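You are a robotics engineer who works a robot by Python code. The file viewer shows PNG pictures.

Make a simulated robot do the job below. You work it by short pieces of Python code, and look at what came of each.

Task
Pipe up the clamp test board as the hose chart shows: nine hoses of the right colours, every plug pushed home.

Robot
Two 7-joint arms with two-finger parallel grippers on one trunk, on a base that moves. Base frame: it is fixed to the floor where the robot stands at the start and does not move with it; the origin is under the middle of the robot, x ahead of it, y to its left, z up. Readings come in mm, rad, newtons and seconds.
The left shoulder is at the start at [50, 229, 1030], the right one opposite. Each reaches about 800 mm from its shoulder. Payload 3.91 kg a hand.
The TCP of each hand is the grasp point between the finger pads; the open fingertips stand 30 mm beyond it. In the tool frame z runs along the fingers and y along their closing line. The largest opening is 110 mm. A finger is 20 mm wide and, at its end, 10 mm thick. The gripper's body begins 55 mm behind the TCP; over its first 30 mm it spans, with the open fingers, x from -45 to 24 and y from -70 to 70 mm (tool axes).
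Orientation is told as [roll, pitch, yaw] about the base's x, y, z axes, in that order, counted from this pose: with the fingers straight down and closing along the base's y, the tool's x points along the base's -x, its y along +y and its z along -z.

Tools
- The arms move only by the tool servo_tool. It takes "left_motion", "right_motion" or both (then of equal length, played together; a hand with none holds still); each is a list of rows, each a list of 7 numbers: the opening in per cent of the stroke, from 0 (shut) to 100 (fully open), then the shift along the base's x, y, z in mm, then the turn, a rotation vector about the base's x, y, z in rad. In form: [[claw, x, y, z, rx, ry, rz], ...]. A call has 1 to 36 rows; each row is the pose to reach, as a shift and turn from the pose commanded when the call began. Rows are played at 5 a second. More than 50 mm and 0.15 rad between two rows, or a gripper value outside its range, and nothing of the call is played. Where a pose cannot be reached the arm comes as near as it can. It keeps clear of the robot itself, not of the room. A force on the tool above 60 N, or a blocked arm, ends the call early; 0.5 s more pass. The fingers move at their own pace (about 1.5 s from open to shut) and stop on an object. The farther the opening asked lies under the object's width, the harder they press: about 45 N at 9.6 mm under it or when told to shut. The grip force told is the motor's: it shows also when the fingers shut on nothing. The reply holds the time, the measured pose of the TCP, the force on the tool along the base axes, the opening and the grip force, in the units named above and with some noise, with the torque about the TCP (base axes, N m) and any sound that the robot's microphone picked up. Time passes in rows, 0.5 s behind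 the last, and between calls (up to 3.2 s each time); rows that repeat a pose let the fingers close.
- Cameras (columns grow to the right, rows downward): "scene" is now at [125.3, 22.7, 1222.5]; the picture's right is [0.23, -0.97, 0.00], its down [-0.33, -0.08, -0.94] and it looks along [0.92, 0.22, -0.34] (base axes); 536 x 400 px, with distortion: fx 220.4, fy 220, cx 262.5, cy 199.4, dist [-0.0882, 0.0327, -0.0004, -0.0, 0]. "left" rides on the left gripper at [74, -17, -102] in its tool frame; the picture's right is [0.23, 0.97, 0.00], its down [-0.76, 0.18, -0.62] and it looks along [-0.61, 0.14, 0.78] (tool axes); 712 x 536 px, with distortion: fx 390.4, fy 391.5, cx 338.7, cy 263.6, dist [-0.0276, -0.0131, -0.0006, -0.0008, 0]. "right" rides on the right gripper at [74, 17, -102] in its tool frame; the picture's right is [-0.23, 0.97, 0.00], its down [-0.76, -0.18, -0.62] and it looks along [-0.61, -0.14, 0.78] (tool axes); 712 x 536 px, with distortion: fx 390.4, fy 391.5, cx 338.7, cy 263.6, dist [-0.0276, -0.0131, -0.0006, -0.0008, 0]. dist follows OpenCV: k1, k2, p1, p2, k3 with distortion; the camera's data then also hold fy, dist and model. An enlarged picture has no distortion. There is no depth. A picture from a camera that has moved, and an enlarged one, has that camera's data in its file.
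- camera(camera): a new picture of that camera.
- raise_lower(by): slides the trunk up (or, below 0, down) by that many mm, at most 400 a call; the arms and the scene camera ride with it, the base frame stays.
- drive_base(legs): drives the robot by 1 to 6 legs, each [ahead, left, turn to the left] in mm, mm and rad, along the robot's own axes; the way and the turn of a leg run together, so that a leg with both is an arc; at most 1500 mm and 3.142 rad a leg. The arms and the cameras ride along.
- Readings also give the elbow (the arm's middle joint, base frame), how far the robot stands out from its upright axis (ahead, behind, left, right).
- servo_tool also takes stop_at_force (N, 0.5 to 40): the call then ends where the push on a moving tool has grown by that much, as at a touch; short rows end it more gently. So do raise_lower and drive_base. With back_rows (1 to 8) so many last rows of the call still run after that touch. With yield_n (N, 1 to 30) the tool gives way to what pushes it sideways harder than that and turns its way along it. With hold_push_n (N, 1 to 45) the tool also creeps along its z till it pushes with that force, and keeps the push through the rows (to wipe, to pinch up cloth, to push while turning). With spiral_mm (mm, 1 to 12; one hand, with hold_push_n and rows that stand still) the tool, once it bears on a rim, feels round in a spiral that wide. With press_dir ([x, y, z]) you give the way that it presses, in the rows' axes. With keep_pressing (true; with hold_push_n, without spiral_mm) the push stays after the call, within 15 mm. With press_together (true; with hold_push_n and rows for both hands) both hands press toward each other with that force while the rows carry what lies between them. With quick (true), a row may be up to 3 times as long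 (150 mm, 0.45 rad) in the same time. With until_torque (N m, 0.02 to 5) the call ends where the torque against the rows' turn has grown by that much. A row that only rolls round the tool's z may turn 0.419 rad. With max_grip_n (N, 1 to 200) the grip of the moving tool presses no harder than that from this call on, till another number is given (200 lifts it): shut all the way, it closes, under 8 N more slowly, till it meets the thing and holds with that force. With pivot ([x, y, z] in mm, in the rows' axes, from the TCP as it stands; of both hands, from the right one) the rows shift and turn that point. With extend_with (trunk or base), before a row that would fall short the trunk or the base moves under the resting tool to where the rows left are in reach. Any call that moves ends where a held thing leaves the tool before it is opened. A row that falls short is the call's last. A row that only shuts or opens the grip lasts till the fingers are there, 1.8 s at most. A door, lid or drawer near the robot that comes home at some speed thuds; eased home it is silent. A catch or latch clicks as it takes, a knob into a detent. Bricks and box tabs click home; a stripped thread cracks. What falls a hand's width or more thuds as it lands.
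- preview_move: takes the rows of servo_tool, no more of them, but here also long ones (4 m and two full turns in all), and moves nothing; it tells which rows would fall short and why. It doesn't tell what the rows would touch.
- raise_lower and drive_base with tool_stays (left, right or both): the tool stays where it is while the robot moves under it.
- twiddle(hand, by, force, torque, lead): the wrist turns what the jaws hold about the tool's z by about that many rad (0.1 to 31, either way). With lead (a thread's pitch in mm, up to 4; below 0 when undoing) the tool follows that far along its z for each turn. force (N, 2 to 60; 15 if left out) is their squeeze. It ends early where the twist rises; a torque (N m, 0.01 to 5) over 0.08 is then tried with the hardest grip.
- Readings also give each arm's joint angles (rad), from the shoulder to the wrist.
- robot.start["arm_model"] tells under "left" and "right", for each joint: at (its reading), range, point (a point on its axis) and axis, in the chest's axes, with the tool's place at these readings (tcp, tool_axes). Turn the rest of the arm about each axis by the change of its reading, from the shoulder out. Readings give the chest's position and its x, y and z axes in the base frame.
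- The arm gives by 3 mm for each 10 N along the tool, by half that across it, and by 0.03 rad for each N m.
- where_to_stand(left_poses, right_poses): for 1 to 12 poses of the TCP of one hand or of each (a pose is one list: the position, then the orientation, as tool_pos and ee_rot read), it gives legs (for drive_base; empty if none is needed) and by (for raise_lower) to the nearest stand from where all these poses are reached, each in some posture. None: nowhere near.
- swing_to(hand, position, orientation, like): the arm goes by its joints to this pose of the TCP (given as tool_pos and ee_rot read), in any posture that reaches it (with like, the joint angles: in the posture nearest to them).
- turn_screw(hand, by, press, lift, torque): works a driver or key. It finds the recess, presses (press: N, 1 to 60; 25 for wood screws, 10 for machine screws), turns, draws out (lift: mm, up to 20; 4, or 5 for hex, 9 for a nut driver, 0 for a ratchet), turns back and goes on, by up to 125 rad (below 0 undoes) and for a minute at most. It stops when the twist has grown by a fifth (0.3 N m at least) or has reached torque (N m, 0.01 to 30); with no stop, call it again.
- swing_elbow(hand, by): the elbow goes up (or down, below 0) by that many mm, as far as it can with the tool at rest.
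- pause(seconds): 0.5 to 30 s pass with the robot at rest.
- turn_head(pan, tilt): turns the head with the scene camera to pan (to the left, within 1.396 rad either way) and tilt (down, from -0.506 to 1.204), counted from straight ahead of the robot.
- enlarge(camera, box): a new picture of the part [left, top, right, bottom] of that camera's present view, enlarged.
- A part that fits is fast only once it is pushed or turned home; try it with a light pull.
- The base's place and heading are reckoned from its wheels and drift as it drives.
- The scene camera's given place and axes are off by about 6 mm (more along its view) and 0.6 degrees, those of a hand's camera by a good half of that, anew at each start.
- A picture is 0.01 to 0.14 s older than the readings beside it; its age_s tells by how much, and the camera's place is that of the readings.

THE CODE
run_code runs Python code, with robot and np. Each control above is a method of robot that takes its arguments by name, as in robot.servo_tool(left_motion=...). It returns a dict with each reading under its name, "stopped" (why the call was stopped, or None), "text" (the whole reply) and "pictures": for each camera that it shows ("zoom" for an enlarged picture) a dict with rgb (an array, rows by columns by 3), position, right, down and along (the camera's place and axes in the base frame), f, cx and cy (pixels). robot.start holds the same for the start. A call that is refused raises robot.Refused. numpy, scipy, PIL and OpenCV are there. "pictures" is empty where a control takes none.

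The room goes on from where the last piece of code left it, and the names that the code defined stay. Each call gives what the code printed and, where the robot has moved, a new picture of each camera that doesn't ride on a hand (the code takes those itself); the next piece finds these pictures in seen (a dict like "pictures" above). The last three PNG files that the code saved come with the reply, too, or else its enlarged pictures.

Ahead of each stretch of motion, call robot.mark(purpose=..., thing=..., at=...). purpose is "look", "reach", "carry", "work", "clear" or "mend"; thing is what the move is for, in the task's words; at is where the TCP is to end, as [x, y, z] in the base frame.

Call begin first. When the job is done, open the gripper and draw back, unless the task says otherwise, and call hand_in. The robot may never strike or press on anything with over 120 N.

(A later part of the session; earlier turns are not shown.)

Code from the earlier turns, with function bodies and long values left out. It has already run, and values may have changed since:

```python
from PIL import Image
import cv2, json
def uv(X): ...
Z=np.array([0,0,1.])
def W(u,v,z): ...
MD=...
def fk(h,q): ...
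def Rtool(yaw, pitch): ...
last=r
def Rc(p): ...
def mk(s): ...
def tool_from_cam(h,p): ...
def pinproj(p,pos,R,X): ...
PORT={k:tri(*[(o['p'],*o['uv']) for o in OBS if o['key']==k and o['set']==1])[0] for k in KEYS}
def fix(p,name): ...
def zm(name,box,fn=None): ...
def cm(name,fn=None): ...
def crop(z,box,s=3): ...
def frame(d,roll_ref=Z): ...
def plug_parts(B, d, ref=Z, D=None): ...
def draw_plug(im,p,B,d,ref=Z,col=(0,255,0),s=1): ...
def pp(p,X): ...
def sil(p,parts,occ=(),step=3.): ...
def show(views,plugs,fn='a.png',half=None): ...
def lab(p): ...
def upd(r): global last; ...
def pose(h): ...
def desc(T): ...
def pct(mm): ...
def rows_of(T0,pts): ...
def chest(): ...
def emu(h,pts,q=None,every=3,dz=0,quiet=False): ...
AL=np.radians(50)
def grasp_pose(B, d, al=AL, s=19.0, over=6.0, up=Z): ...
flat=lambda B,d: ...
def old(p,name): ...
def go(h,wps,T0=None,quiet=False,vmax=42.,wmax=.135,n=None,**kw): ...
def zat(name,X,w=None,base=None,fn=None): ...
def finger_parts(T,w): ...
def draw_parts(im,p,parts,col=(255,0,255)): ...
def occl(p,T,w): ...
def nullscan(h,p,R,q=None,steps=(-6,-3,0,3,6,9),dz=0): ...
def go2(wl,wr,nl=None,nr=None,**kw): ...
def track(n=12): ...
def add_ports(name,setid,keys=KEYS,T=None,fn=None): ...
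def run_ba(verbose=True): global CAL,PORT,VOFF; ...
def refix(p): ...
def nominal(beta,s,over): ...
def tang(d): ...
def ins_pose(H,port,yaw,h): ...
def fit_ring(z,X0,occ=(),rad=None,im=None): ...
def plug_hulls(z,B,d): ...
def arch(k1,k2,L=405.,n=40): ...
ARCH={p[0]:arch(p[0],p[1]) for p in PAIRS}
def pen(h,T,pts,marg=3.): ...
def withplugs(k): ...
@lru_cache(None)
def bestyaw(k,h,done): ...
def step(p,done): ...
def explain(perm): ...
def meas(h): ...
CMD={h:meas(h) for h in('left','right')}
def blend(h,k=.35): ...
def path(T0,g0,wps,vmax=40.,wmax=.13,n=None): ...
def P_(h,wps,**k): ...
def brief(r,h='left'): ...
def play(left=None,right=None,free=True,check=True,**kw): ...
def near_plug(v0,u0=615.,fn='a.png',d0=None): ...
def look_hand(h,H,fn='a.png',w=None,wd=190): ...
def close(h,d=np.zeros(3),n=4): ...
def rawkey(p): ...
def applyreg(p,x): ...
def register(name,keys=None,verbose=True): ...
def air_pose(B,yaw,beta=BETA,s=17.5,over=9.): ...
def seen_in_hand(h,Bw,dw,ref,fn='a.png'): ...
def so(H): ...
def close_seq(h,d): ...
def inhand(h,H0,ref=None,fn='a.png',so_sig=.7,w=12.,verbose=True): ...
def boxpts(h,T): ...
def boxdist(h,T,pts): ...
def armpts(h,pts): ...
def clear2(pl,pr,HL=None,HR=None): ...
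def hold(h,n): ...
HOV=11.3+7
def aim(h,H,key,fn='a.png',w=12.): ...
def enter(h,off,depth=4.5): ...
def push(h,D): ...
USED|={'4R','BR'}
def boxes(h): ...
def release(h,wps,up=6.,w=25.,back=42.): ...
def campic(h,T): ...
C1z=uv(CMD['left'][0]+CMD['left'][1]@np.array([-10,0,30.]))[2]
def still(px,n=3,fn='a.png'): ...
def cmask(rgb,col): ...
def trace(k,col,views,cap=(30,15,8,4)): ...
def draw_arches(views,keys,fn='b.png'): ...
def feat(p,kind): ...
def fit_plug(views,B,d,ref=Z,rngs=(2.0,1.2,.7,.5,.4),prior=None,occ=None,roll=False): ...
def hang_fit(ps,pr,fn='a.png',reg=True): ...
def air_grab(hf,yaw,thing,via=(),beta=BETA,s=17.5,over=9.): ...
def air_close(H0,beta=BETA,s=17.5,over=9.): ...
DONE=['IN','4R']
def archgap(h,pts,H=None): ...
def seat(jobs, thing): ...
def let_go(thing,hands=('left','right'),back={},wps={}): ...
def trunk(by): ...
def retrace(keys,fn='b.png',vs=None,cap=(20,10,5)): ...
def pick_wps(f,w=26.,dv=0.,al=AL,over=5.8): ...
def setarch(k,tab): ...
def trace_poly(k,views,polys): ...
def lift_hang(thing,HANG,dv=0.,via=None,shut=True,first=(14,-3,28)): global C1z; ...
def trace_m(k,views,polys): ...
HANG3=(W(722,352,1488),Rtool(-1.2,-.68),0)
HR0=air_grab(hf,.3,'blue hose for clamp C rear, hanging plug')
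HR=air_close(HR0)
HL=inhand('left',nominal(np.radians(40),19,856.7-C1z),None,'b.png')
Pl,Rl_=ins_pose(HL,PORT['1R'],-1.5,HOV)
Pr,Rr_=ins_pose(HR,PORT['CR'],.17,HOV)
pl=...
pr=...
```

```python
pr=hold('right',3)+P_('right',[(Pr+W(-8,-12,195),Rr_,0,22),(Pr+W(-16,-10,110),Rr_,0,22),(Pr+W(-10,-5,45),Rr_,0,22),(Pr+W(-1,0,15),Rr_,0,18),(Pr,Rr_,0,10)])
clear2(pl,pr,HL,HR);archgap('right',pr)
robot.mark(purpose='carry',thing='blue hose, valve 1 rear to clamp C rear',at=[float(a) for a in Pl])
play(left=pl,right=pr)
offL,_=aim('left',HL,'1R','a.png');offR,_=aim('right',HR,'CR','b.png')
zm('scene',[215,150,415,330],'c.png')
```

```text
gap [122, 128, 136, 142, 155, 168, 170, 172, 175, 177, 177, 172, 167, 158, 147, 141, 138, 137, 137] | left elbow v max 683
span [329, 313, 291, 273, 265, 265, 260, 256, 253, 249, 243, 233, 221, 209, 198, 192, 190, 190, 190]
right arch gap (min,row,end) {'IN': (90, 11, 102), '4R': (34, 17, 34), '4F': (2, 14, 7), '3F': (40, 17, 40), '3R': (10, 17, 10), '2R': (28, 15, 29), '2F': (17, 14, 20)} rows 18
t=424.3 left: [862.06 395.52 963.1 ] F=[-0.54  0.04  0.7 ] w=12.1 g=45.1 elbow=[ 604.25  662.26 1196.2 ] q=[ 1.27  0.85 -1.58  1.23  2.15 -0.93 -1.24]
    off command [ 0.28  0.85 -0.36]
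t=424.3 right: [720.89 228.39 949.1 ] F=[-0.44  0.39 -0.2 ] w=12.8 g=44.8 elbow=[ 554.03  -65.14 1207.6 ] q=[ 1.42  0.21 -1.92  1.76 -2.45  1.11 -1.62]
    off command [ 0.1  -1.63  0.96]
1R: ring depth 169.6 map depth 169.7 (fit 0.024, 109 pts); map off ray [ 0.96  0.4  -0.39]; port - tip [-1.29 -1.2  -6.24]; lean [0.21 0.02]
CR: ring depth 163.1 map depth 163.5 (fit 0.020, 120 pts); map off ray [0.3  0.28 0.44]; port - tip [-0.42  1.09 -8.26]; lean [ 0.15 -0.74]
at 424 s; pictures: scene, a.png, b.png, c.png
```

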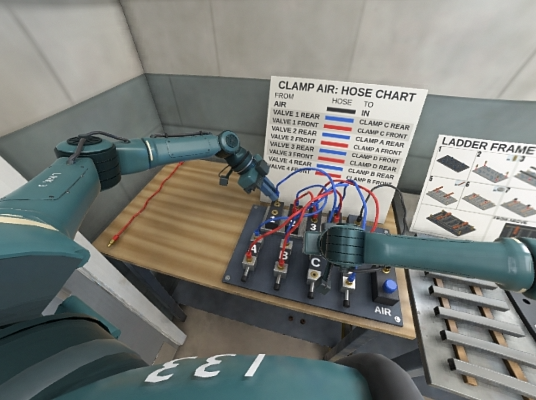

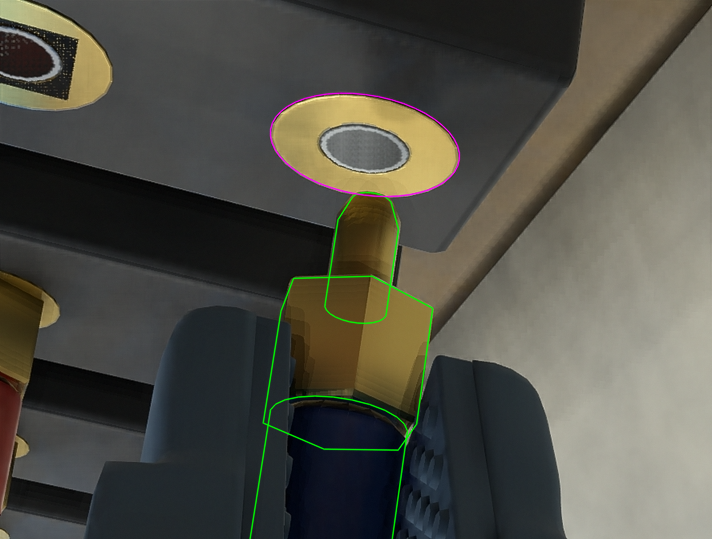

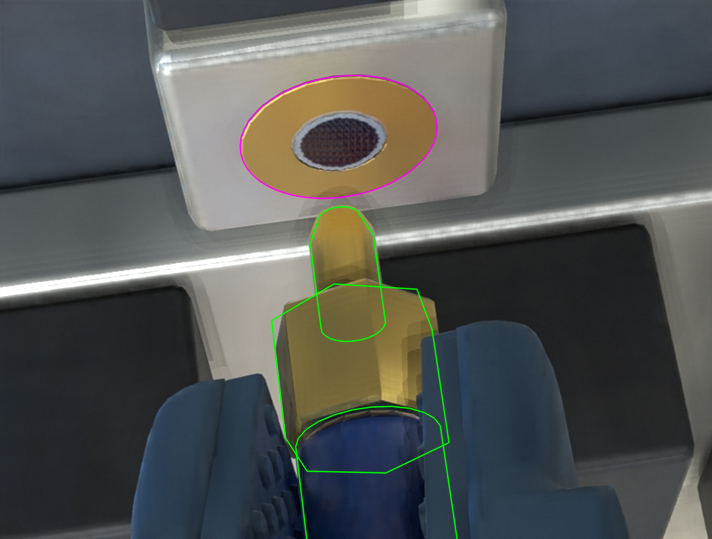

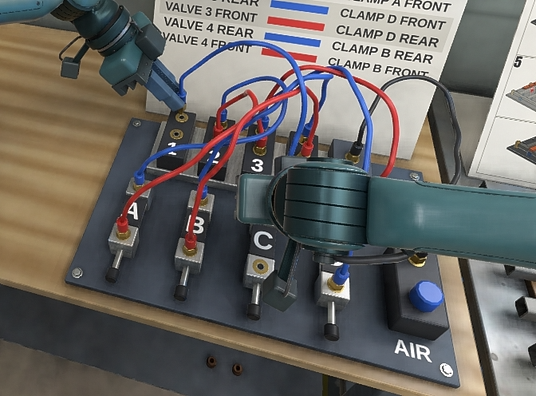

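```python
seat({'left':(HL,'1R',offL),'right':(HR,'CR',offR)},'blue hose plugs into valve 1 rear and clamp C rear')
```

```text
t=425.6 left: [859.67 394.44 954.6 ] F=[0.78 1.51 3.1 ] w=12.1 g=45.1 elbow=[ 603.18  657.41 1191.  ] q=[ 1.25  0.84 -1.58  1.22  2.15 -0.91 -1.25]
t=425.6 right: [721.06 231.48 940.1 ] F=[-2.34 -2.22  9.8 ] w=12.8 g=44.6 elbow=[ 554.82  -65.31 1203.3 ] q=[ 1.4   0.2  -1.93  1.74 -2.48  1.1  -1.61]
1R: ring depth 163.6 map depth 165.0 (fit 0.015, 103 pts); map off ray [ 1.06  0.78 -1.07]; port - tip [-0.04  0.47  2.47]; lean [-0.09  0.05]
CR: ring depth 157.9 map depth 158.4 (fit 0.024, 103 pts); map off ray [ 0.46 -0.2   0.72]; port - tip [-0.87 -1.45  0.2 ]; lean [-0.37 -0.73]
t=427.1 left: [860.74 393.73 945.9 ] F=[-1.51  3.09 13.2 ] w=12.1 g=45.1 elbow=[ 602.28  658.59 1185.  ] q=[ 1.22  0.83 -1.57  1.19  2.16 -0.91 -1.28]
    ['heard: snap']
1R: ring depth 159.8 map depth 160.9 (fit 0.026, 61 pts); map off ray [ 0.65  0.74 -1.34]; port - tip [-0.09  0.62 11.3 ]; lean [0.04 0.55]
NOT IN MOUTH right CR
at 427 s; pictures: scene, a.png, b.png
```

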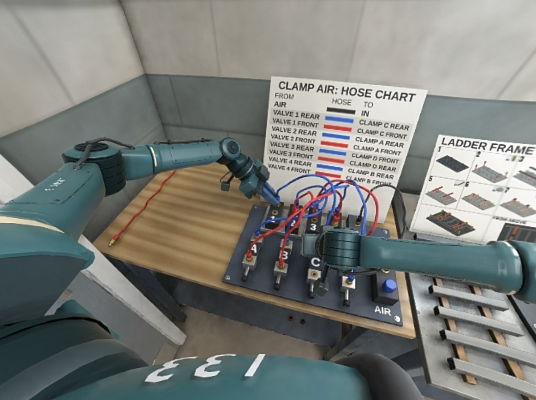

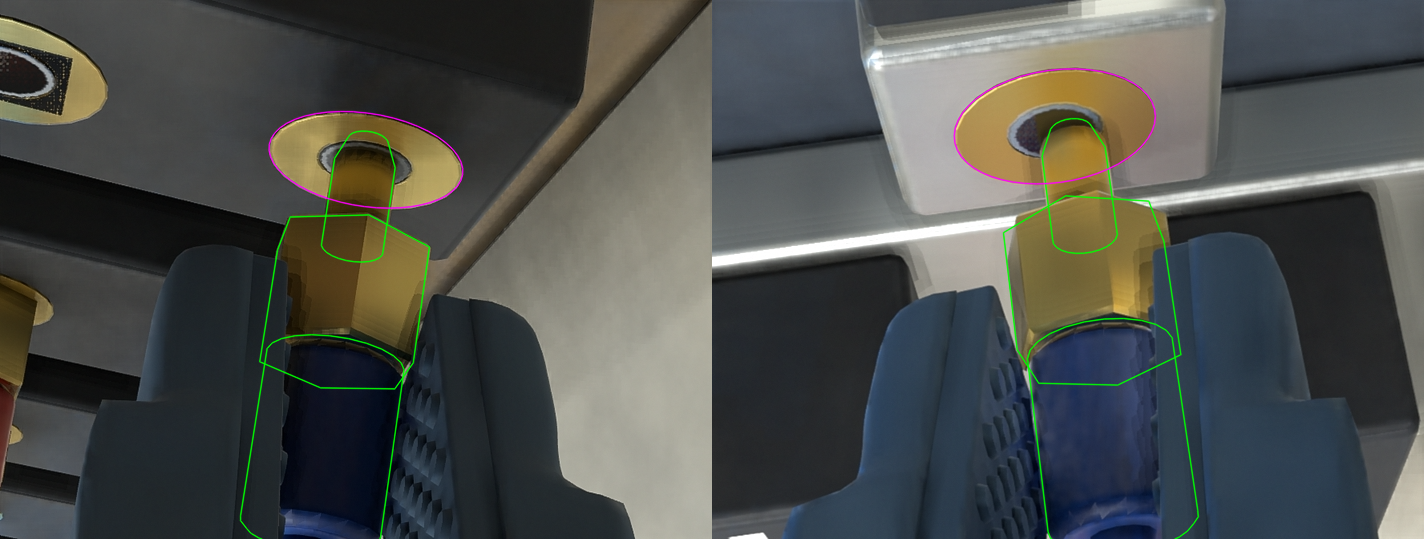

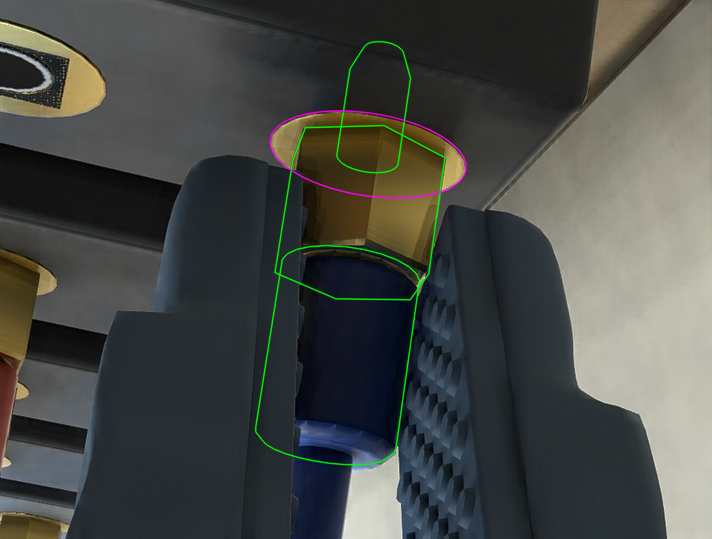

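```python
o,_=aim('right',HR,'CR','a.png')
print(uv(CMD['right'][0]),uv(meas('right')[0]),last['right_ft_force'])
```

```text
CR: ring depth 158.2 map depth 158.4 (fit 0.024, 103 pts); map off ray [0.15 0.07 0.24]; port - tip [-0.37 -1.19  0.67]; lean [-0.4  -0.71]
[720.78 231.11 936.09] [720.35 231.38 940.55] [-1.1, -0.6, 6.7]
at 427 s; pictures: a.png
```

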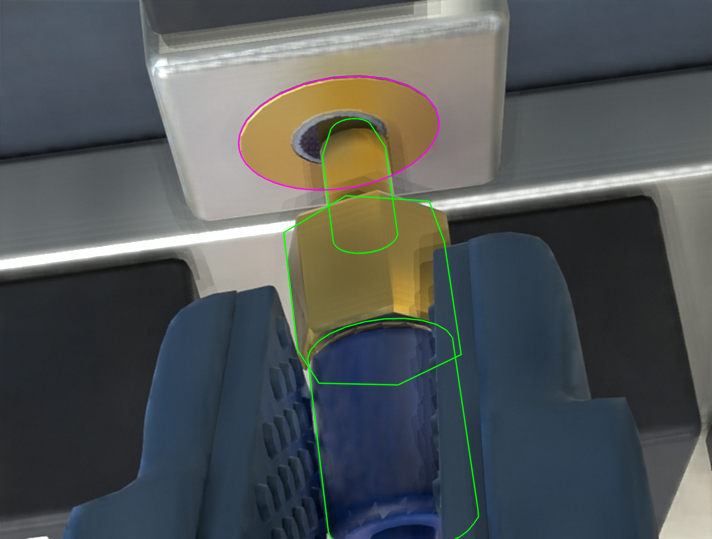

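```python
c=CMD['right'];d=W(-.4,-1.5,0)
robot.mark(purpose='work',thing='blue hose plug into clamp C rear',at=[float(a) for a in c[0]+d-Z*14])
play(right=[(c[0]+d*.6+Z*.8,c[1],0.),(c[0]+d+Z*.5,c[1],0.),(c[0]+d,c[1],0.)],free=False,check=False)
o,_=aim('right',HR,'CR','a.png')
if o[2]>1.3 and np.hypot(o[0],o[1])<1.5 and last['right_ft_force'][2]<8:
    r=play(right=push('right',14.5),free=False,check=False,stop_at_force=30)
    o,_=aim('right',HR,'CR','b.png')
    if 'snap' in r['text']: USED.add('CR')
```

```text
t=427.8 right: [720.21 229.53 937.2 ] F=[-1.49 -0.58  3.3 ] w=12.8 g=45.1 elbow=[ 555.93  -62.22 1202.9 ] q=[ 1.4   0.2  -1.93  1.74 -2.48  1.1  -1.62]
CR: ring depth 158.3 map depth 157.9 (fit 0.023, 97 pts); map off ray [ 0.64 -0.2   1.03]; port - tip [ 0.37 -0.13  2.34]; lean [-0.07 -0.68]
t=429.4 right: [720.02 229.79 931.1 ] F=[-3.8  -3.21 17.6 ] w=12.7 g=45.2 elbow=[ 551.94  -60.56 1197.7 ] q=[ 1.38  0.2  -1.94  1.73 -2.51  1.09 -1.6 ]
    ['heard: snap']
CR: ring depth 154.8 map depth 155.0 (fit 0.021, 61 pts); map off ray [0.33 0.35 0.63]; port - tip [ 1.06 -0.15 10.  ]; lean [-0.71 -0.72]
at 429 s; pictures: scene, a.png, b.png
```

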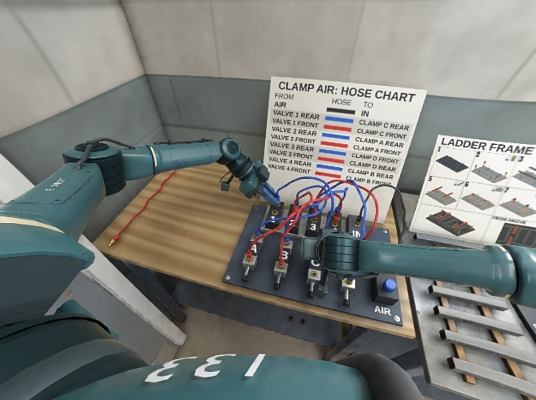

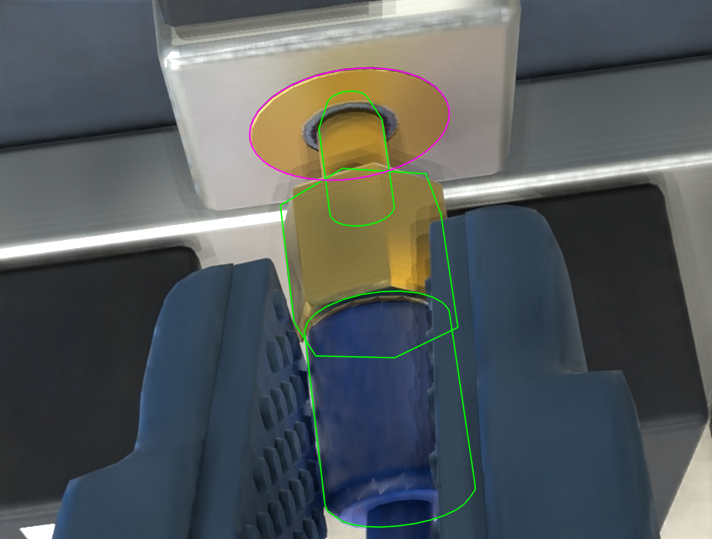

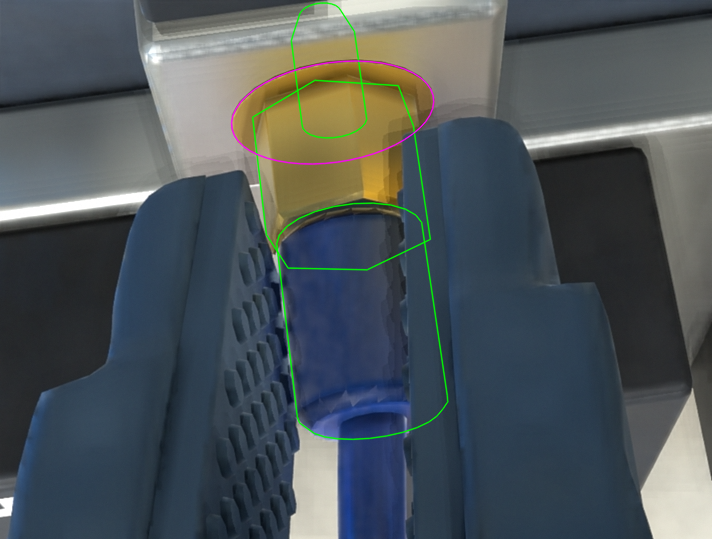

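```python
DONE.append('1R') if '1R' not in DONE else None
COL='red'
f9=near_plug(845.,618.,'a.png')
zm('scene',[90,140,230,260],'b.png')
print(AL,last['chest'] if 'chest' in last else [k for k in last])
```

```text
plug [619.87 843.34 856.5 ] [1.   0.01 0.  ] 0.220 [array([619.86, 843.35]), array([619.89, 843.4 ]), array([619.87, 843.34])]
0.8726646259971648 ['stopped', 'text', 'clock', 'left_tool_pos', 'left_ee_rot', 'left_ft_force', 'left_ft_torque', 'left_gripper_width', 'left_grip_force', 'left_joint angles', 'left_elbow', 'right_tool_pos', 'right_ee_rot', 'right_ft_force', 'right_ft_torque', 'right_gripper_width', 'right_grip_force', 'right_joint angles', 'right_elbow', "right joints allow a turn about the tool's z of", 'trunk travel left (down, up)', 'robot x, y, heading', 'stands out', 'chest position', 'chest axes', 'head pan, tilt', 'heard', 'pictures']
at 429 s; pictures: a.png, b.png
```

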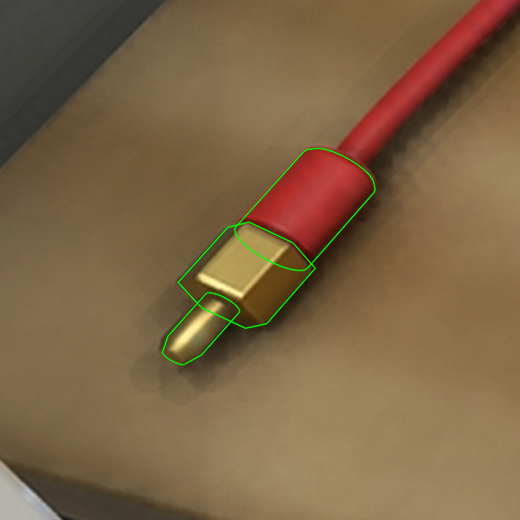

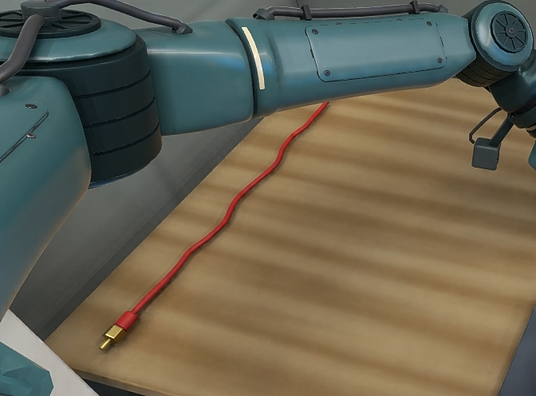

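```python
zb=zm('scene',[90,140,230,260],'b.png')
def onz(c,x,y,z=850.):
    d=c['along']+(x-c['cx'])/c['f']*c['right']+(y-c['cy'])/c['f']*c['down'];return c['position']+d*(z-c['position'][2])/d[2]
for p in ((46,343),(150,233),(258,122)): print(uv(onz(zb,*p)))
print('chest',uv(np.array(last['chest position'])),last['trunk travel left (down, up)'])
wp,Pg=pick_wps(f9,26,0.)
print([uv(w[0]) for w in wp])
c=CMD['left'];T=(c[0]+Z*6-42*c[1][:,2],c[1])
print(uv(T[0]))
for dz in (-40,-55,-70):
    p1=path(T,25,[(W(838,480,1040),Rtool(-1.25,-.35),26),(W(810,625,1000-dz),Rtool(-.42,.35),26)])
    q,mx,me=emu('left',p1,quiet=True)
    p2=path((W(810,625,1000),Rtool(-.42,.35)),26,[(W(735,790,945),Rtool(-.08,.78),26),(wp[0][0]+W(12,-2,0),)+wp[0][1:]]+wp[1:])
    print('dz',dz);q,mx,me=emu('left',p2,q=q,dz=dz,every=2);print(mx,me)
```

```text
[602.88 906.49 850.  ]
[748.84 910.48 850.  ]
[949.99 912.03 850.  ]
chest [ 258.92  271.79 1264.  ] [-481.0, 22.0]
[array([657.72, 840.59, 911.84]), array([653.72, 843.59, 885.84]), array([653.72, 843.59, 877.84])]
[858.72 420.63 976.38]
dz -40
0 [806.92 637.44 996.87] elbow [ 587.82  688.97 1238.54] [ 1.68  0.96 -1.95  1.14  1.73 -1.72 -0.06] err 0.001
2 [784.48 705.18 977.9 ] elbow [ 587.28  690.09 1223.69] [ 1.61  0.97 -1.99  0.91  1.76 -1.8  -0.19] err 0.000
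4 [750.87 768.97 954.9 ] elbow [ 597.58  674.9  1192.65] [ 1.46  0.9  -2.04  0.56  1.79 -1.89 -0.36] err 0.001
6 [706.6  815.68 931.62] elbow [ 598.34  661.92 1151.2 ] [ 1.27  0.84 -2.06  0.23  1.83 -1.94 -0.54] err 0.001
8 [665.49 840.05 906.97] elbow [ 581.49  676.67 1135.08] [ 1.17  0.9  -2.04  0.23  1.86 -1.92 -0.55] err 0.001
10 [653.72 843.59 882.86] elbow [ 579.14  667.71 1113.16] [ 1.07  0.85 -2.02  0.13  1.89 -1.88 -0.6 ] err 0.003
12 [653.72 843.59 877.84] elbow [ 579.65  663.15 1107.06] [ 1.05  0.83 -2.02  0.09  1.89 -1.88 -0.61] err 0.008
690.5851235046603 0.008497123298175648
dz -55
0 [806.92 637.44 996.87] elbow [ 586.2   690.39 1228.94] [ 1.71  0.97 -1.94  1.15  1.73 -1.75 -0.06] err 0.001
2 [784.48 705.18 977.9 ] elbow [ 585.03  692.59 1214.84] [ 1.64  0.98 -1.99  0.93  1.75 -1.83 -0.18] err 0.000
4 [750.87 768.97 954.9 ] elbow [ 594.23  680.47 1186.82] [ 1.5   0.93 -2.04  0.6   1.78 -1.92 -0.34] err 0.001
6 [706.6  815.68 931.62] elbow [ 591.18  678.09 1155.58] [ 1.35  0.91 -2.06  0.37  1.8  -1.95 -0.47] err 0.000
8 [665.49 840.05 906.97] elbow [ 573.48  694.59 1142.69] [ 1.26  0.98 -2.06  0.39  1.83 -1.93 -0.48] err 0.000
10 [653.72 843.59 882.86] elbow [ 569.94  693.47 1128.98] [ 1.18  0.97 -2.05  0.37  1.86 -1.88 -0.49] err 0.000
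12 [653.72 843.59 877.84] elbow [ 572.38  687.86 1121.7 ] [ 1.15  0.94 -2.05  0.32  1.87 -1.87 -0.51] err 0.000
698.5607575914195 0.0009008977822889736
dz -70
0 [806.92 637.44 996.87] elbow [ 584.78  691.43 1219.23] [ 1.74  0.97 -1.93  1.15  1.73 -1.78 -0.06] err 0.001
2 [784.48 705.18 977.9 ] elbow [ 583.    694.62 1205.73] [ 1.67  0.99 -1.98  0.94  1.74 -1.86 -0.18] err 0.000
4 [750.87 768.97 954.9 ] elbow [ 591.12  685.06 1180.15] [ 1.54  0.95 -2.04  0.63  1.76 -1.95 -0.33] err 0.000
6 [706.6  815.68 931.62] elbow [ 585.94  687.6  1153.89] [ 1.41  0.95 -2.07  0.45  1.78 -1.97 -0.44] err 0.000
8 [665.49 840.05 906.97] elbow [ 567.43  704.91 1142.57] [ 1.32  1.02 -2.07  0.48  1.81 -1.94 -0.44] err 0.000
10 [653.72 843.59 882.86] elbow [ 563.25  706.07 1131.48] [ 1.25  1.03 -2.07  0.48  1.84 -1.89 -0.44] err 0.001
12 [653.72 843.59 877.84] elbow [ 565.62  702.12 1126.04] [ 1.23  1.01 -2.06  0.44  1.85 -1.89 -0.45] err 0.000
708.9207591775149 0.0009999003283383378
at 429 s; pictures: b.png
```

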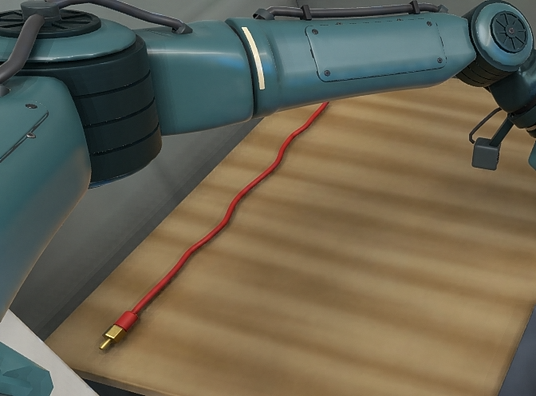

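```python
c,Rb=chest()
ims=[]
for h in ('left','right'):
    q=np.array(last[h+'_joint angles']);F=fk(h,q)
    J=[Rb@p+c for p in F[2]]
    print(h,[uv(j).round().tolist() for j in J],len(F))
    z=zat('scene',J[5],70 if h=='left' else 110);im=z['rgb'].copy()
    dist=(J[5]-z['position'])@z['along'];print('mm/px',dist/z['f'],im.shape)
    for j in J[4:]:
        p=pp(z,j[None])[0];cv2.circle(im,(int(p[0]),int(p[1])),3,(255,0,255),-1)
    p=pp(z,J[5][None])[0]
    for r_ in (40,50,60): cv2.circle(im,(int(p[0]),int(p[1])),int(r_*z['f']/dist),(0,255,0),1)
    ims.append(im)
Image.fromarray(np.hstack(ims)).save('a.png')
cm('left','b.png'); cm('right','c.png')
```

```text
left [[340.0, 424.0, 1264.0], [352.0, 487.0, 1264.0], [424.0, 542.0, 1243.0], [602.0, 656.0, 1188.0], [688.0, 623.0, 1155.0], [850.0, 518.0, 1091.0], [853.0, 482.0, 1049.0]] 4
mm/px 0.3619187875397263 (396, 536, 3)
right [[276.0, 101.0, 1264.0], [263.0, 37.0, 1264.0], [348.0, 2.0, 1247.0], [550.0, -62.0, 1198.0], [582.0, 22.0, 1159.0], [610.0, 211.0, 1087.0], [642.0, 216.0, 1042.0]] 4
mm/px 0.3650935584271093 (396, 536, 3)
at 429 s; pictures: a.png, b.png, c.png
```

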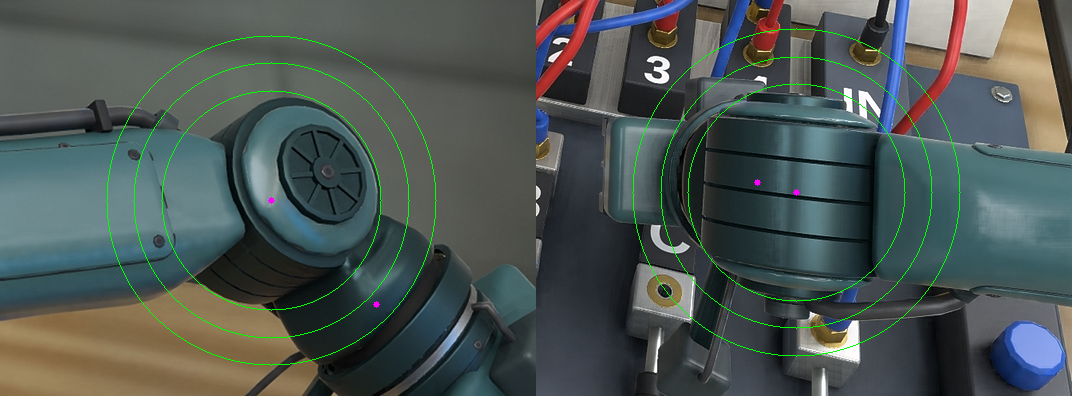

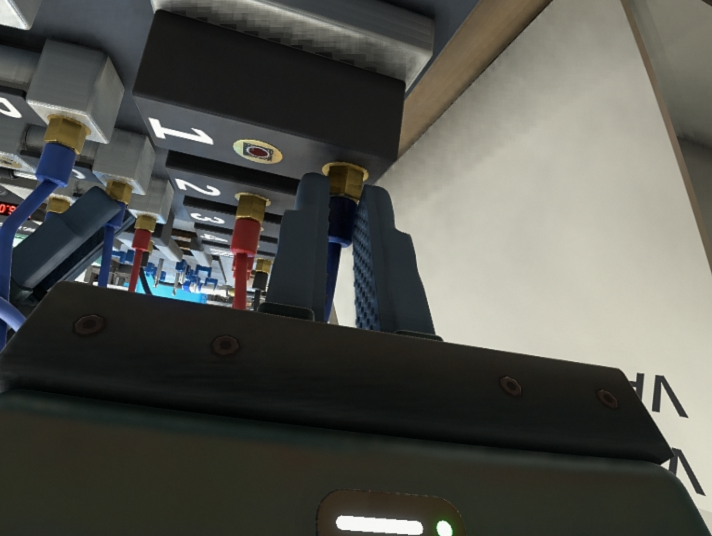

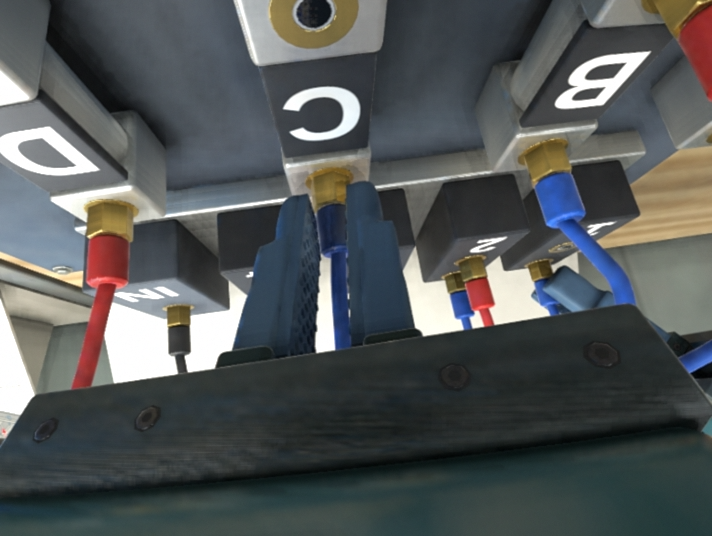

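```python
print(boxes('left'))
z1=zm('scene',[100,240,260,360],'a.png');z2=zm('scene',[0,0,280,210],'b.png')
```

```text
[[ -10.   10.  -24.   24.  -55.   30.]
 [ -45.   24.  -57.   57. -125.  -55.]
 [ -45.   45.  -45.   45. -230. -125.]
 [  24.   92.  -37.    3. -135.  -85.]]
at 429 s; pictures: a.png, b.png
```

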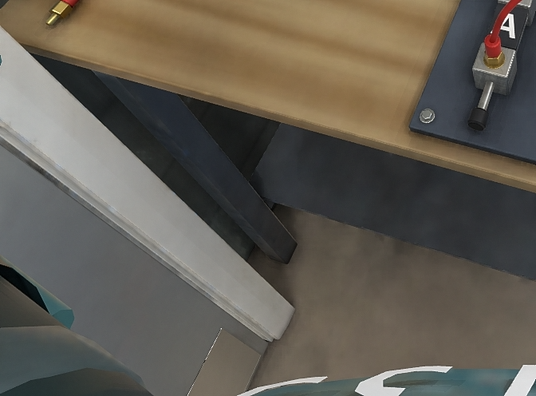

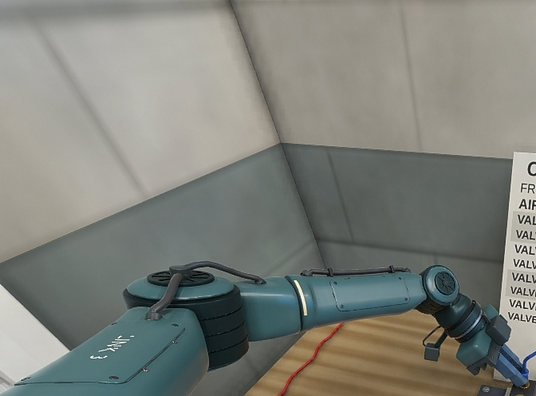

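```python
for p in ((247,260),(252,250),(289,263),(294,308),(272,342)): print(uv(onz(z1,*p,0.)))
s0=robot.start['pictures']['scene'];Image.fromarray(s0['rgb']).resize((1072,800),Image.LANCZOS).save('a.png')
print(uv(np.array(s0['position'])),uv(np.array(z2['position'])))
for z_ in (1100,1150,1200): print(z_,[uv(onz(z2,*p,z_)) for p in ((281,143),(145,199),(0,263),(512,158))])
```

```text
[614.68 931.94   0.  ]
[632.52 932.22   0.  ]
[630.73 851.62   0.  ]
[567.01 805.14   0.  ]
[510.46 816.66   0.  ]
[ 112.47   59.72 1222.5 ] [ 385.27  287.   1412.24]
1100 [array([1454.97, 1230.66, 1100.  ]), array([1017.12, 1243.52, 1100.  ]), array([ 737.21, 1234.7 , 1100.  ]), array([1466.54,  544.18, 1100.  ])]
1150 [array([1283.67, 1079.55, 1150.  ]), array([ 915.94, 1090.35, 1150.  ]), array([ 680.86, 1082.94, 1150.  ]), array([1293.39,  502.99, 1150.  ])]
1200 [array([1112.38,  928.44, 1200.  ]), array([ 814.76,  937.18, 1200.  ]), array([ 624.5 ,  931.18, 1200.  ]), array([1120.25,  461.81, 1200.  ])]
at 429 s; pictures: a.png
```

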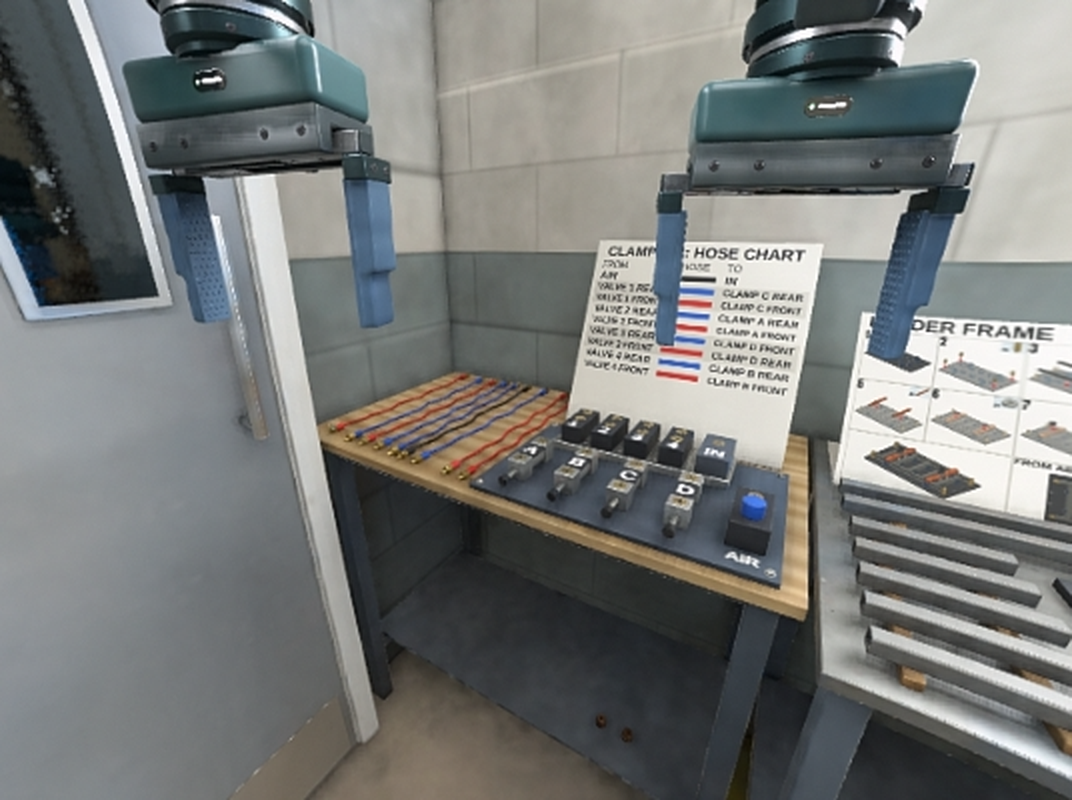

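```python
DONE.remove('1R')
RD=(W(625,150,1228),Rtool(.55,-.55),44)
wl=[(W(845,490,1030),Rtool(-1.2,-.35),26),(W(812,620,1062),Rtool(-.45,.33),26)]
wr=[(W(660,212,1060),Rtool(.25,-.6),30),RD]
pl=release('left',wl,up=7);pr=release('right',wr,up=9)
clear2(pl,pr);archgap('right',pr);archgap('left',pl);print(emu('left',pl));print(emu('right',pr))
def chartgap(h,pts):
    o=[]
    for p in pts:
        bp=np.array([uv(x) for x in boxpts(h,p)]);g=(912+(bp[:,2]-850)*np.tan(np.radians(22))-bp[:,0])*np.cos(np.radians(22));m=(bp[:,1]<456)&(bp[:,2]<1260)
        o.append(int(g[m].min()) if m.any() else None)
    print('chart gap',o)
chartgap('left',pl)
```

```text
gap [136, 136, 136, 142, 157, 177, 197, 220, 246, 268, 297, 330, 356, 374, 388, 403, 409, 410] | left elbow v max 709
right arch gap (min,row,end) {'IN': (101, 6, 160), '4R': (35, 0, 207), '4F': (12, 1, 190), '3F': (34, 0, 179), '3R': (8, 0, 190), '2R': (38, 1, 231), '2F': (25, 1, 210)} rows 14
left arch gap (min,row,end) {'IN': (233, 0, 418), '4R': (96, 0, 265), '4F': (136, 1, 283), '3F': (108, 1, 307), '3R': (109, 0, 317), '2R': (49, 1, 226), '2F': (49, 0, 252)} rows 18
0 [860.67 393.53 943.25] elbow [ 602.95  653.22 1186.64] [ 1.22  0.82 -1.57  1.17  2.16 -0.91 -1.28] err 0.000
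3 [860.55 397.58 950.81] elbow [ 601.41  657.24 1190.53] [ 1.23  0.83 -1.57  1.19  2.16 -0.92 -1.27] err 0.000
6 [855.2  443.68 998.69] elbow [ 584.4   690.28 1228.78] [ 1.39  0.97 -1.64  1.35  2.03 -0.98 -1.02] err 0.000
9 [ 842.19  502.58 1034.72] elbow [ 569.73  708.73 1266.17] [ 1.6   1.06 -1.77  1.48  1.78 -1.16 -0.56] err 0.000
12 [ 829.61  555.7  1052.08] elbow [ 572.05  705.77 1281.64] [ 1.7   1.04 -1.83  1.41  1.73 -1.43 -0.3 ] err 0.000
15 [ 816.39  605.14 1061.35] elbow [ 581.98  694.6  1288.94] [ 1.73  0.99 -1.9   1.26  1.72 -1.66 -0.1 ] err 0.000
17 [ 812.  620. 1062.] elbow [ 586.43  689.56 1289.13] [ 1.73  0.97 -1.93  1.2   1.72 -1.73 -0.05] err 0.000
(array([ 1.73,  0.97, -1.93,  1.2 ,  1.72, -1.73, -0.05]), np.float64(708.8178747960045), np.float64(0.0009782484760389111))
0 [720.38 229.61 927.89] elbow [ 550.6   -60.36 1196.95] [ 1.37  0.19 -1.94  1.71 -2.49  1.08 -1.62] err 0.000
3 [716.69 229.22 934.5 ] elbow [ 550.62  -62.75 1200.67] [ 1.38  0.2  -1.94  1.74 -2.49  1.1  -1.61] err 0.000
6 [ 678.56  220.53 1005.31] elbow [ 546.08  -89.86 1243.37] [ 1.52  0.29 -1.87  2.   -2.38  1.22 -1.61] err 0.000
9 [ 644.28  196.27 1119.58] elbow [ 515.42 -136.55 1316.38] [ 1.76  0.47 -1.7   2.22 -2.02  1.25 -1.83] err 0.000
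12 [ 626.05  155.2  1217.76] elbow [ 460.22 -184.34 1356.72] [ 1.94  0.68 -1.52  2.22 -1.59  1.25 -2.25] err 0.000
13 [ 625.  150. 1228.] elbow [ 454.57 -188.38 1358.73] [ 1.95  0.7  -1.5   2.21 -1.54  1.26 -2.3 ] err 0.000
(array([ 1.95,  0.7 , -1.5 ,  2.21, -1.54,  1.26, -2.3 ]), np.float64(-60.36451624987133), np.float64(0.0002822475401252195))
chart gap [43, 44, 44, 46, 56, 64, 73, 83, 170, 194, None, None, None, None, None, None, None, None]
at 429 s; pictures: none, as the robot has not moved
```

```python
wl=[(W(845,490,1022),Rtool(-1.2,-.35),26),(W(812,630,1040),Rtool(-.45,.33),26)]
let_go('blue hose, valve 1 rear to clamp C rear',wps={'left':wl,'right':wr})
DONE.append('1R')
robot.mark(purpose='reach',thing='red hose for valve 1 front, near plug',at=[float(a) for a in Pg])
trunk(-65)
print(last['chest position'],[uv(CMD[h][0]) for h in CMD],[uv(meas(h)[0]) for h in CMD])
f9=near_plug(843.5,620.,'a.png')
zm('scene',[215,160,415,340],'b.png')
```

```text
left unload 9.434768189592091
right unload 10.0
t=433.7 left: [ 811.46  630.04 1039.7 ] F=[-0.25  0.13  0.  ] w=25.6 g=0.1 elbow=[ 587.89  695.78 1280.5 ] q=[ 1.66  0.99 -1.89  1.2   1.68 -1.69 -0.07]
    off command [-0.79  0.63  0.39]
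t=433.7 right: [ 625.34  151.18 1228.  ] F=[ 0.47 -0.48 -0.4 ] w=43.9 g=0.0 elbow=[ 460.94 -189.53 1358.5 ] q=[ 1.92  0.7  -1.48  2.23 -1.57  1.27 -2.29]
    off command [-0.09  1.68  0.45]
trunk 1270.7 1207.6 None
left [-1.21  0.24  0.43]
right [1.2  0.21 0.16]
[332.4, 179.2, 1207.6] [array([811.  , 630.36, 975.39]), array([ 625.68,  150.71, 1163.26])] [array([810.51, 630.46, 975.57]), array([ 626.16,  150.79, 1163.32])]
plug [620.   843.33 856.5 ] [1.   0.02 0.  ] 0.232 [array([619.98, 843.32]), array([619.99, 843.32]), array([620.  , 843.33])]
at 435 s; pictures: scene, a.png, b.png
```

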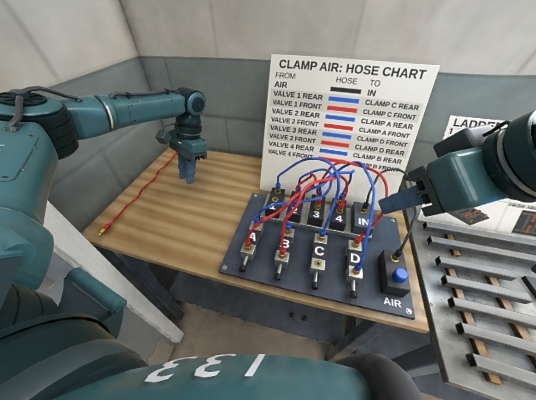

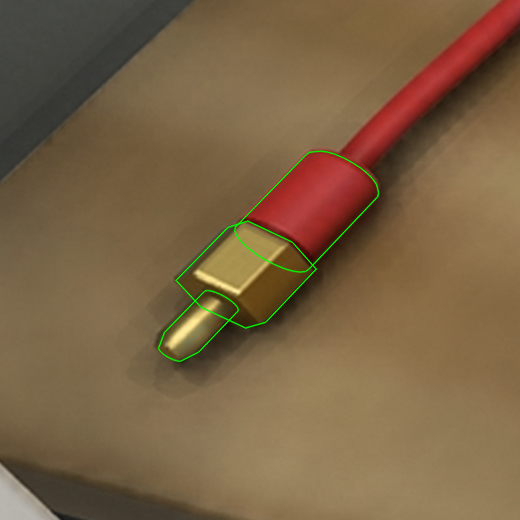

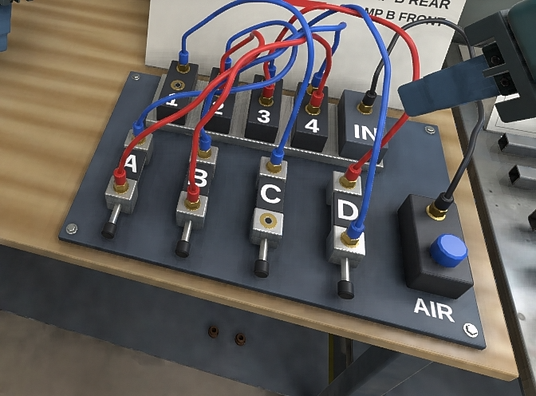

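```python
wp,Pg=pick_wps(f9,26,0.)
pl=P_('left',[(W(745,785,942),Rtool(-.1,.74),26),(wp[0][0]+W(12,0,-2),)+wp[0][1:]]+wp[1:])
q,mx,me=emu('left',pl,every=1);print(mx,me)
via9=[(W(770,790,965),Rtool(0,.68),0),(W(840,700,1130),Rtool(0,.25),0),(W(852,625,1245),Rtool(-.1,-.1),0,20),(W(815,530,1385),Rtool(-.52,-.42),0,34),(W(765,438,1468),Rtool(-.88,-.58),0,32)]
c=(wp[2][0],wp[2][1])
print(emu('left',path(c,0,[(c[0]+W(16,-3,26),c[1],0,22)]+via9+[(*HANG3,30)]),q=q,every=2))
print(HANG3[2:],uv(HANG3[0]))
```

```text
0 [808.13 642.79 973.67] elbow [ 584.93  696.22 1214.43] [ 1.64  1.   -1.88  1.17  1.68 -1.7  -0.08] err 0.001
1 [800.28 671.67 969.24] elbow [ 584.1   697.21 1210.73] [ 1.62  1.   -1.9   1.08  1.69 -1.75 -0.13] err 0.000
2 [786.7  710.53 962.13] elbow [ 585.18  696.02 1203.72] [ 1.59  1.   -1.93  0.93  1.71 -1.8  -0.2 ] err 0.000
3 [771.08 744.55 954.41] elbow [ 589.35  690.91 1193.69] [ 1.54  0.97 -1.96  0.77  1.72 -1.86 -0.27] err 0.000
4 [753.86 773.17 946.18] elbow [ 596.63  680.6  1178.57] [ 1.47  0.93 -1.98  0.58  1.74 -1.91 -0.35] err 0.001
5 [734.04 796.83 937.45] elbow [ 599.12  674.37 1162.68] [ 1.39  0.9  -2.    0.42  1.75 -1.94 -0.43] err 0.001
6 [707.39 819.   927.92] elbow [ 587.99  686.53 1156.57] [ 1.35  0.95 -2.01  0.43  1.76 -1.94 -0.45] err 0.000
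7 [681.85 835.43 917.54] elbow [ 577.43  696.58 1150.36] [ 1.3   0.99 -2.01  0.43  1.77 -1.94 -0.46] err 0.000
8 [666.16 841.4  906.05] elbow [ 572.43  699.58 1142.79] [ 1.25  1.   -2.01  0.42  1.79 -1.93 -0.46] err 0.000
9 [655.97 843.27 891.99] elbow [ 565.63  705.46 1140.04] [ 1.23  1.02 -2.    0.47  1.8  -1.89 -0.44] err 0.000
10 [653.85 843.61 882.71] elbow [ 566.7   702.21 1133.28] [ 1.19  1.01 -2.    0.44  1.82 -1.88 -0.45] err 0.001
11 [653.85 843.61 878.84] elbow [ 568.58  698.75 1128.8 ] [ 1.18  0.99 -2.    0.41  1.82 -1.87 -0.46] err 0.001
12 [653.85 843.61 877.84] elbow [ 569.29  697.46 1127.27] [ 1.17  0.98 -2.    0.4   1.82 -1.87 -0.47] err 0.000
705.4620087135072 0.0009597526476941799
0 [655.8  843.45 883.05] elbow [ 569.56  698.37 1130.46] [ 1.19  0.99 -2.    0.4   1.82 -1.88 -0.47] err 0.000
2 [682.81 836.38 914.33] elbow [ 581.81  689.7  1143.15] [ 1.27  0.96 -2.01  0.36  1.79 -1.94 -0.48] err 0.000
4 [753.9  801.26 951.4 ] elbow [ 602.4   672.62 1175.02] [ 1.46  0.89 -2.13  0.4   1.91 -1.93 -0.38] err 0.033
6 [ 796.78  764.65 1007.15] elbow [ 635.85  617.65 1178.23] [ 1.5   0.68 -2.22  0.03  2.   -1.99 -0.51] err 0.001
8 [ 827.55  726.2  1081.47] elbow [ 643.07  603.93 1220.62] [ 1.69  0.62 -2.57  0.03  2.34 -2.01 -0.44] err 0.042
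10 [ 841.25  694.74 1138.6 ] elbow [ 644.42  590.22 1256.75] [ 1.82  0.57 -2.57  0.03  2.35 -2.01 -0.39] err 0.089
12 [ 846.66  672.59 1173.73] elbow [ 643.35  578.24 1280.88] [ 1.89  0.53 -2.39  0.03  2.19 -2.01 -0.38] err 0.120
14 [ 850.3   653.44 1202.58] elbow [ 639.01  566.09 1307.26] [ 1.95  0.51 -1.78  0.03  1.59 -2.   -0.37] err 0.151
16 [ 851.94  631.27 1235.57] elbow [ 634.06  555.7  1326.98] [ 2.02  0.47 -1.81  0.03  1.64 -1.99 -0.36] err 0.179
18 [ 846.87  600.37 1283.92] elbow [ 623.26  544.2  1354.58] [ 2.12  0.42 -1.83  0.03  1.71 -1.99 -0.43] err 0.202
20 [ 830.    561.6  1343.77] elbow [ 610.3   535.25 1378.83] [ 2.25  0.35 -2.57  0.03  2.52 -2.01 -0.51] err 0.219
22 [ 810.55  520.58 1395.77] elbow [ 593.75  520.59 1404.28] [ 2.34  0.29 -2.57  0.03  2.62 -2.01 -0.57] err 0.225
24 [ 786.96  477.54 1441.75] elbow [ 578.59  505.   1423.21] [ 2.41  0.23 -2.57  0.03  2.75 -2.01 -0.6 ] err 0.217
26 [ 761.2   430.67 1470.75] elbow [ 566.56  486.97 1435.72] [ 2.46  0.17 -2.52  0.03  2.86 -2.01 -0.63] err 0.227
28 [ 735.02  378.66 1485.62] elbow [ 558.03  464.42 1442.27] [ 2.47  0.1  -2.35  0.03  2.86 -2.01 -0.64] err 0.240
30 [ 722.  352. 1488.] elbow [ 554.59  452.24 1443.73] [ 2.48  0.07 -2.26  0.03  2.86 -2.01 -0.65] err 0.247
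(array([ 2.48,  0.07, -2.26,  0.03,  2.86, -2.01, -0.65]), np.float64(698.3703411581807), np.float64(0.24717958029523876))
(0,) [ 722.  352. 1488.]
at 435 s; pictures: none, as the robot has not moved
```

```python
via9=[(W(745,785,965),Rtool(0,.56),0),(W(828,680,1125),Rtool(0,.08),0),(W(848,612,1245),Rtool(-.12,-.2),0,20),(W(812,525,1385),Rtool(-.55,-.48),0,34),(W(763,436,1468),Rtool(-.9,-.62),0,32)]
print(emu('left',path(c,0,[(c[0]+W(14,-4,27),c[1],0,22)]+via9+[(*HANG3,30)]),q=q,every=2))
print(MD['left'].keys(),MD['left'].get('rg',MD['left'].get('range')))
```

```text
0 [655.43 843.4  883.05] elbow [ 569.04  699.1  1131.03] [ 1.19  0.99 -2.    0.41  1.82 -1.88 -0.46] err 0.000
2 [678.67 834.25 915.84] elbow [ 566.94  709.16 1158.81] [ 1.33  1.05 -2.    0.53  1.78 -1.91 -0.39] err 0.000
4 [738.61 790.8  958.31] elbow [ 563.45  717.27 1194.66] [ 1.54  1.09 -1.95  0.75  1.76 -1.87 -0.19] err 0.000
6 [ 779.93  748.42 1015.89] elbow [ 556.33  723.39 1222.33] [ 1.71  1.12 -1.89  0.93  1.73 -1.86 -0.02] err 0.000
8 [ 813.48  705.77 1082.53] elbow [ 555.47  721.42 1246.19] [ 1.85  1.11 -1.82  1.05  1.7  -1.86  0.12] err 0.000
10 [ 830.21  674.28 1134.63] elbow [ 551.41  721.62 1262.36] [ 1.95  1.11 -1.77  1.15  1.68 -1.83  0.22] err 0.000
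12 [ 838.78  654.23 1169.66] elbow [ 553.72  716.61 1274.08] [ 2.01  1.08 -1.74  1.17  1.67 -1.84  0.24] err 0.000
14 [ 844.88  637.89 1199.4 ] elbow [ 554.25  713.15 1283.67] [ 2.05  1.06 -1.71  1.19  1.67 -1.83  0.25] err 0.000
16 [ 847.83  618.96 1233.06] elbow [ 554.86  708.5  1294.97] [ 2.1   1.03 -1.68  1.22  1.66 -1.82  0.26] err 0.000
18 [ 843.6   591.47 1281.11] elbow [ 553.8   703.01 1309.85] [ 2.17  1.   -1.63  1.23  1.69 -1.82  0.2 ] err 0.000
20 [ 827.34  555.82 1341.58] elbow [ 552.1   693.88 1330.06] [ 2.25  0.95 -1.55  1.24  1.74 -1.84  0.12] err 0.000
22 [ 808.2   517.2  1394.44] elbow [ 552.37  680.5  1349.92] [ 2.3   0.89 -1.48  1.21  1.81 -1.84  0.05] err 0.000
24 [ 785.06  475.63 1440.75] elbow [ 555.14  659.41 1371.58] [ 2.35  0.8  -1.42  1.15  1.89 -1.86 -0.01] err 0.000
26 [ 759.81  429.82 1470.4 ] elbow [ 558.26  641.36 1385.21] [ 2.36  0.73 -1.35  1.13  1.98 -1.85 -0.05] err 0.000
28 [ 734.51  378.49 1485.51] elbow [ 565.57  619.49 1394.2 ] [ 2.35  0.65 -1.29  1.12  2.07 -1.82 -0.09] err 0.000
30 [ 722.  352. 1488.] elbow [ 570.11  609.19 1396.07] [ 2.34  0.61 -1.27  1.13  2.11 -1.79 -0.11] err 0.000
(array([ 2.34,  0.61, -1.27,  1.13,  2.11, -1.79, -0.11]), np.float64(723.3851474789154), np.float64(0.0008153190582518618))
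dict_keys(['at', 'pt', 'ax', 'tcp', 'R', 'rng']) None
at 435 s; pictures: none, as the robot has not moved
```

```python
via9=[(W(745,785,965),Rtool(0,.60),0),(W(828,680,1125),Rtool(0,.13),0),(W(848,612,1245),Rtool(-.12,-.18),0,20),(W(812,525,1385),Rtool(-.55,-.48),0,34),(W(763,436,1468),Rtool(-.9,-.62),0,32)]
print(emu('left',path(c,0,[(c[0]+W(14,-4,27),c[1],0,22)]+via9+[(*HANG3,30)]),q=q,quiet=True))
pl=P_('left',[(W(745,785,945),Rtool(-.1,.70),26),(wp[0][0]+W(12,0,-2),)+wp[0][1:],(Pg+Z*10,wp[1][1],26,16),(Pg+Z*2,wp[2][1],26,6)])
robot.mark(purpose='reach',thing='red hose for valve 1 front, near plug',at=[float(a) for a in Pg])
play(left=pl)
z=look_hand('left',nominal(np.radians(40),18.5,4.1));print(uv(CMD['left'][0]),uv(Pg))
```

```text
(array([ 2.34,  0.61, -1.27,  1.13,  2.12, -1.79, -0.11]), np.float64(715.9891839818696), np.float64(0.0008153190582518618))
t=437.8 left: [654.35 844.42 878.2 ] F=[ 0.5  -0.26  1.3 ] w=25.6 g=0.0 elbow=[ 566.24  699.15 1122.9 ] q=[ 1.14  0.99 -1.88  0.39  1.73 -1.9  -0.47]
    off command [ 0.98  1.08 -0.94]
[654.2  843.98 879.52] [653.85 843.61 877.84]
at 438 s; pictures: scene, a.png
```

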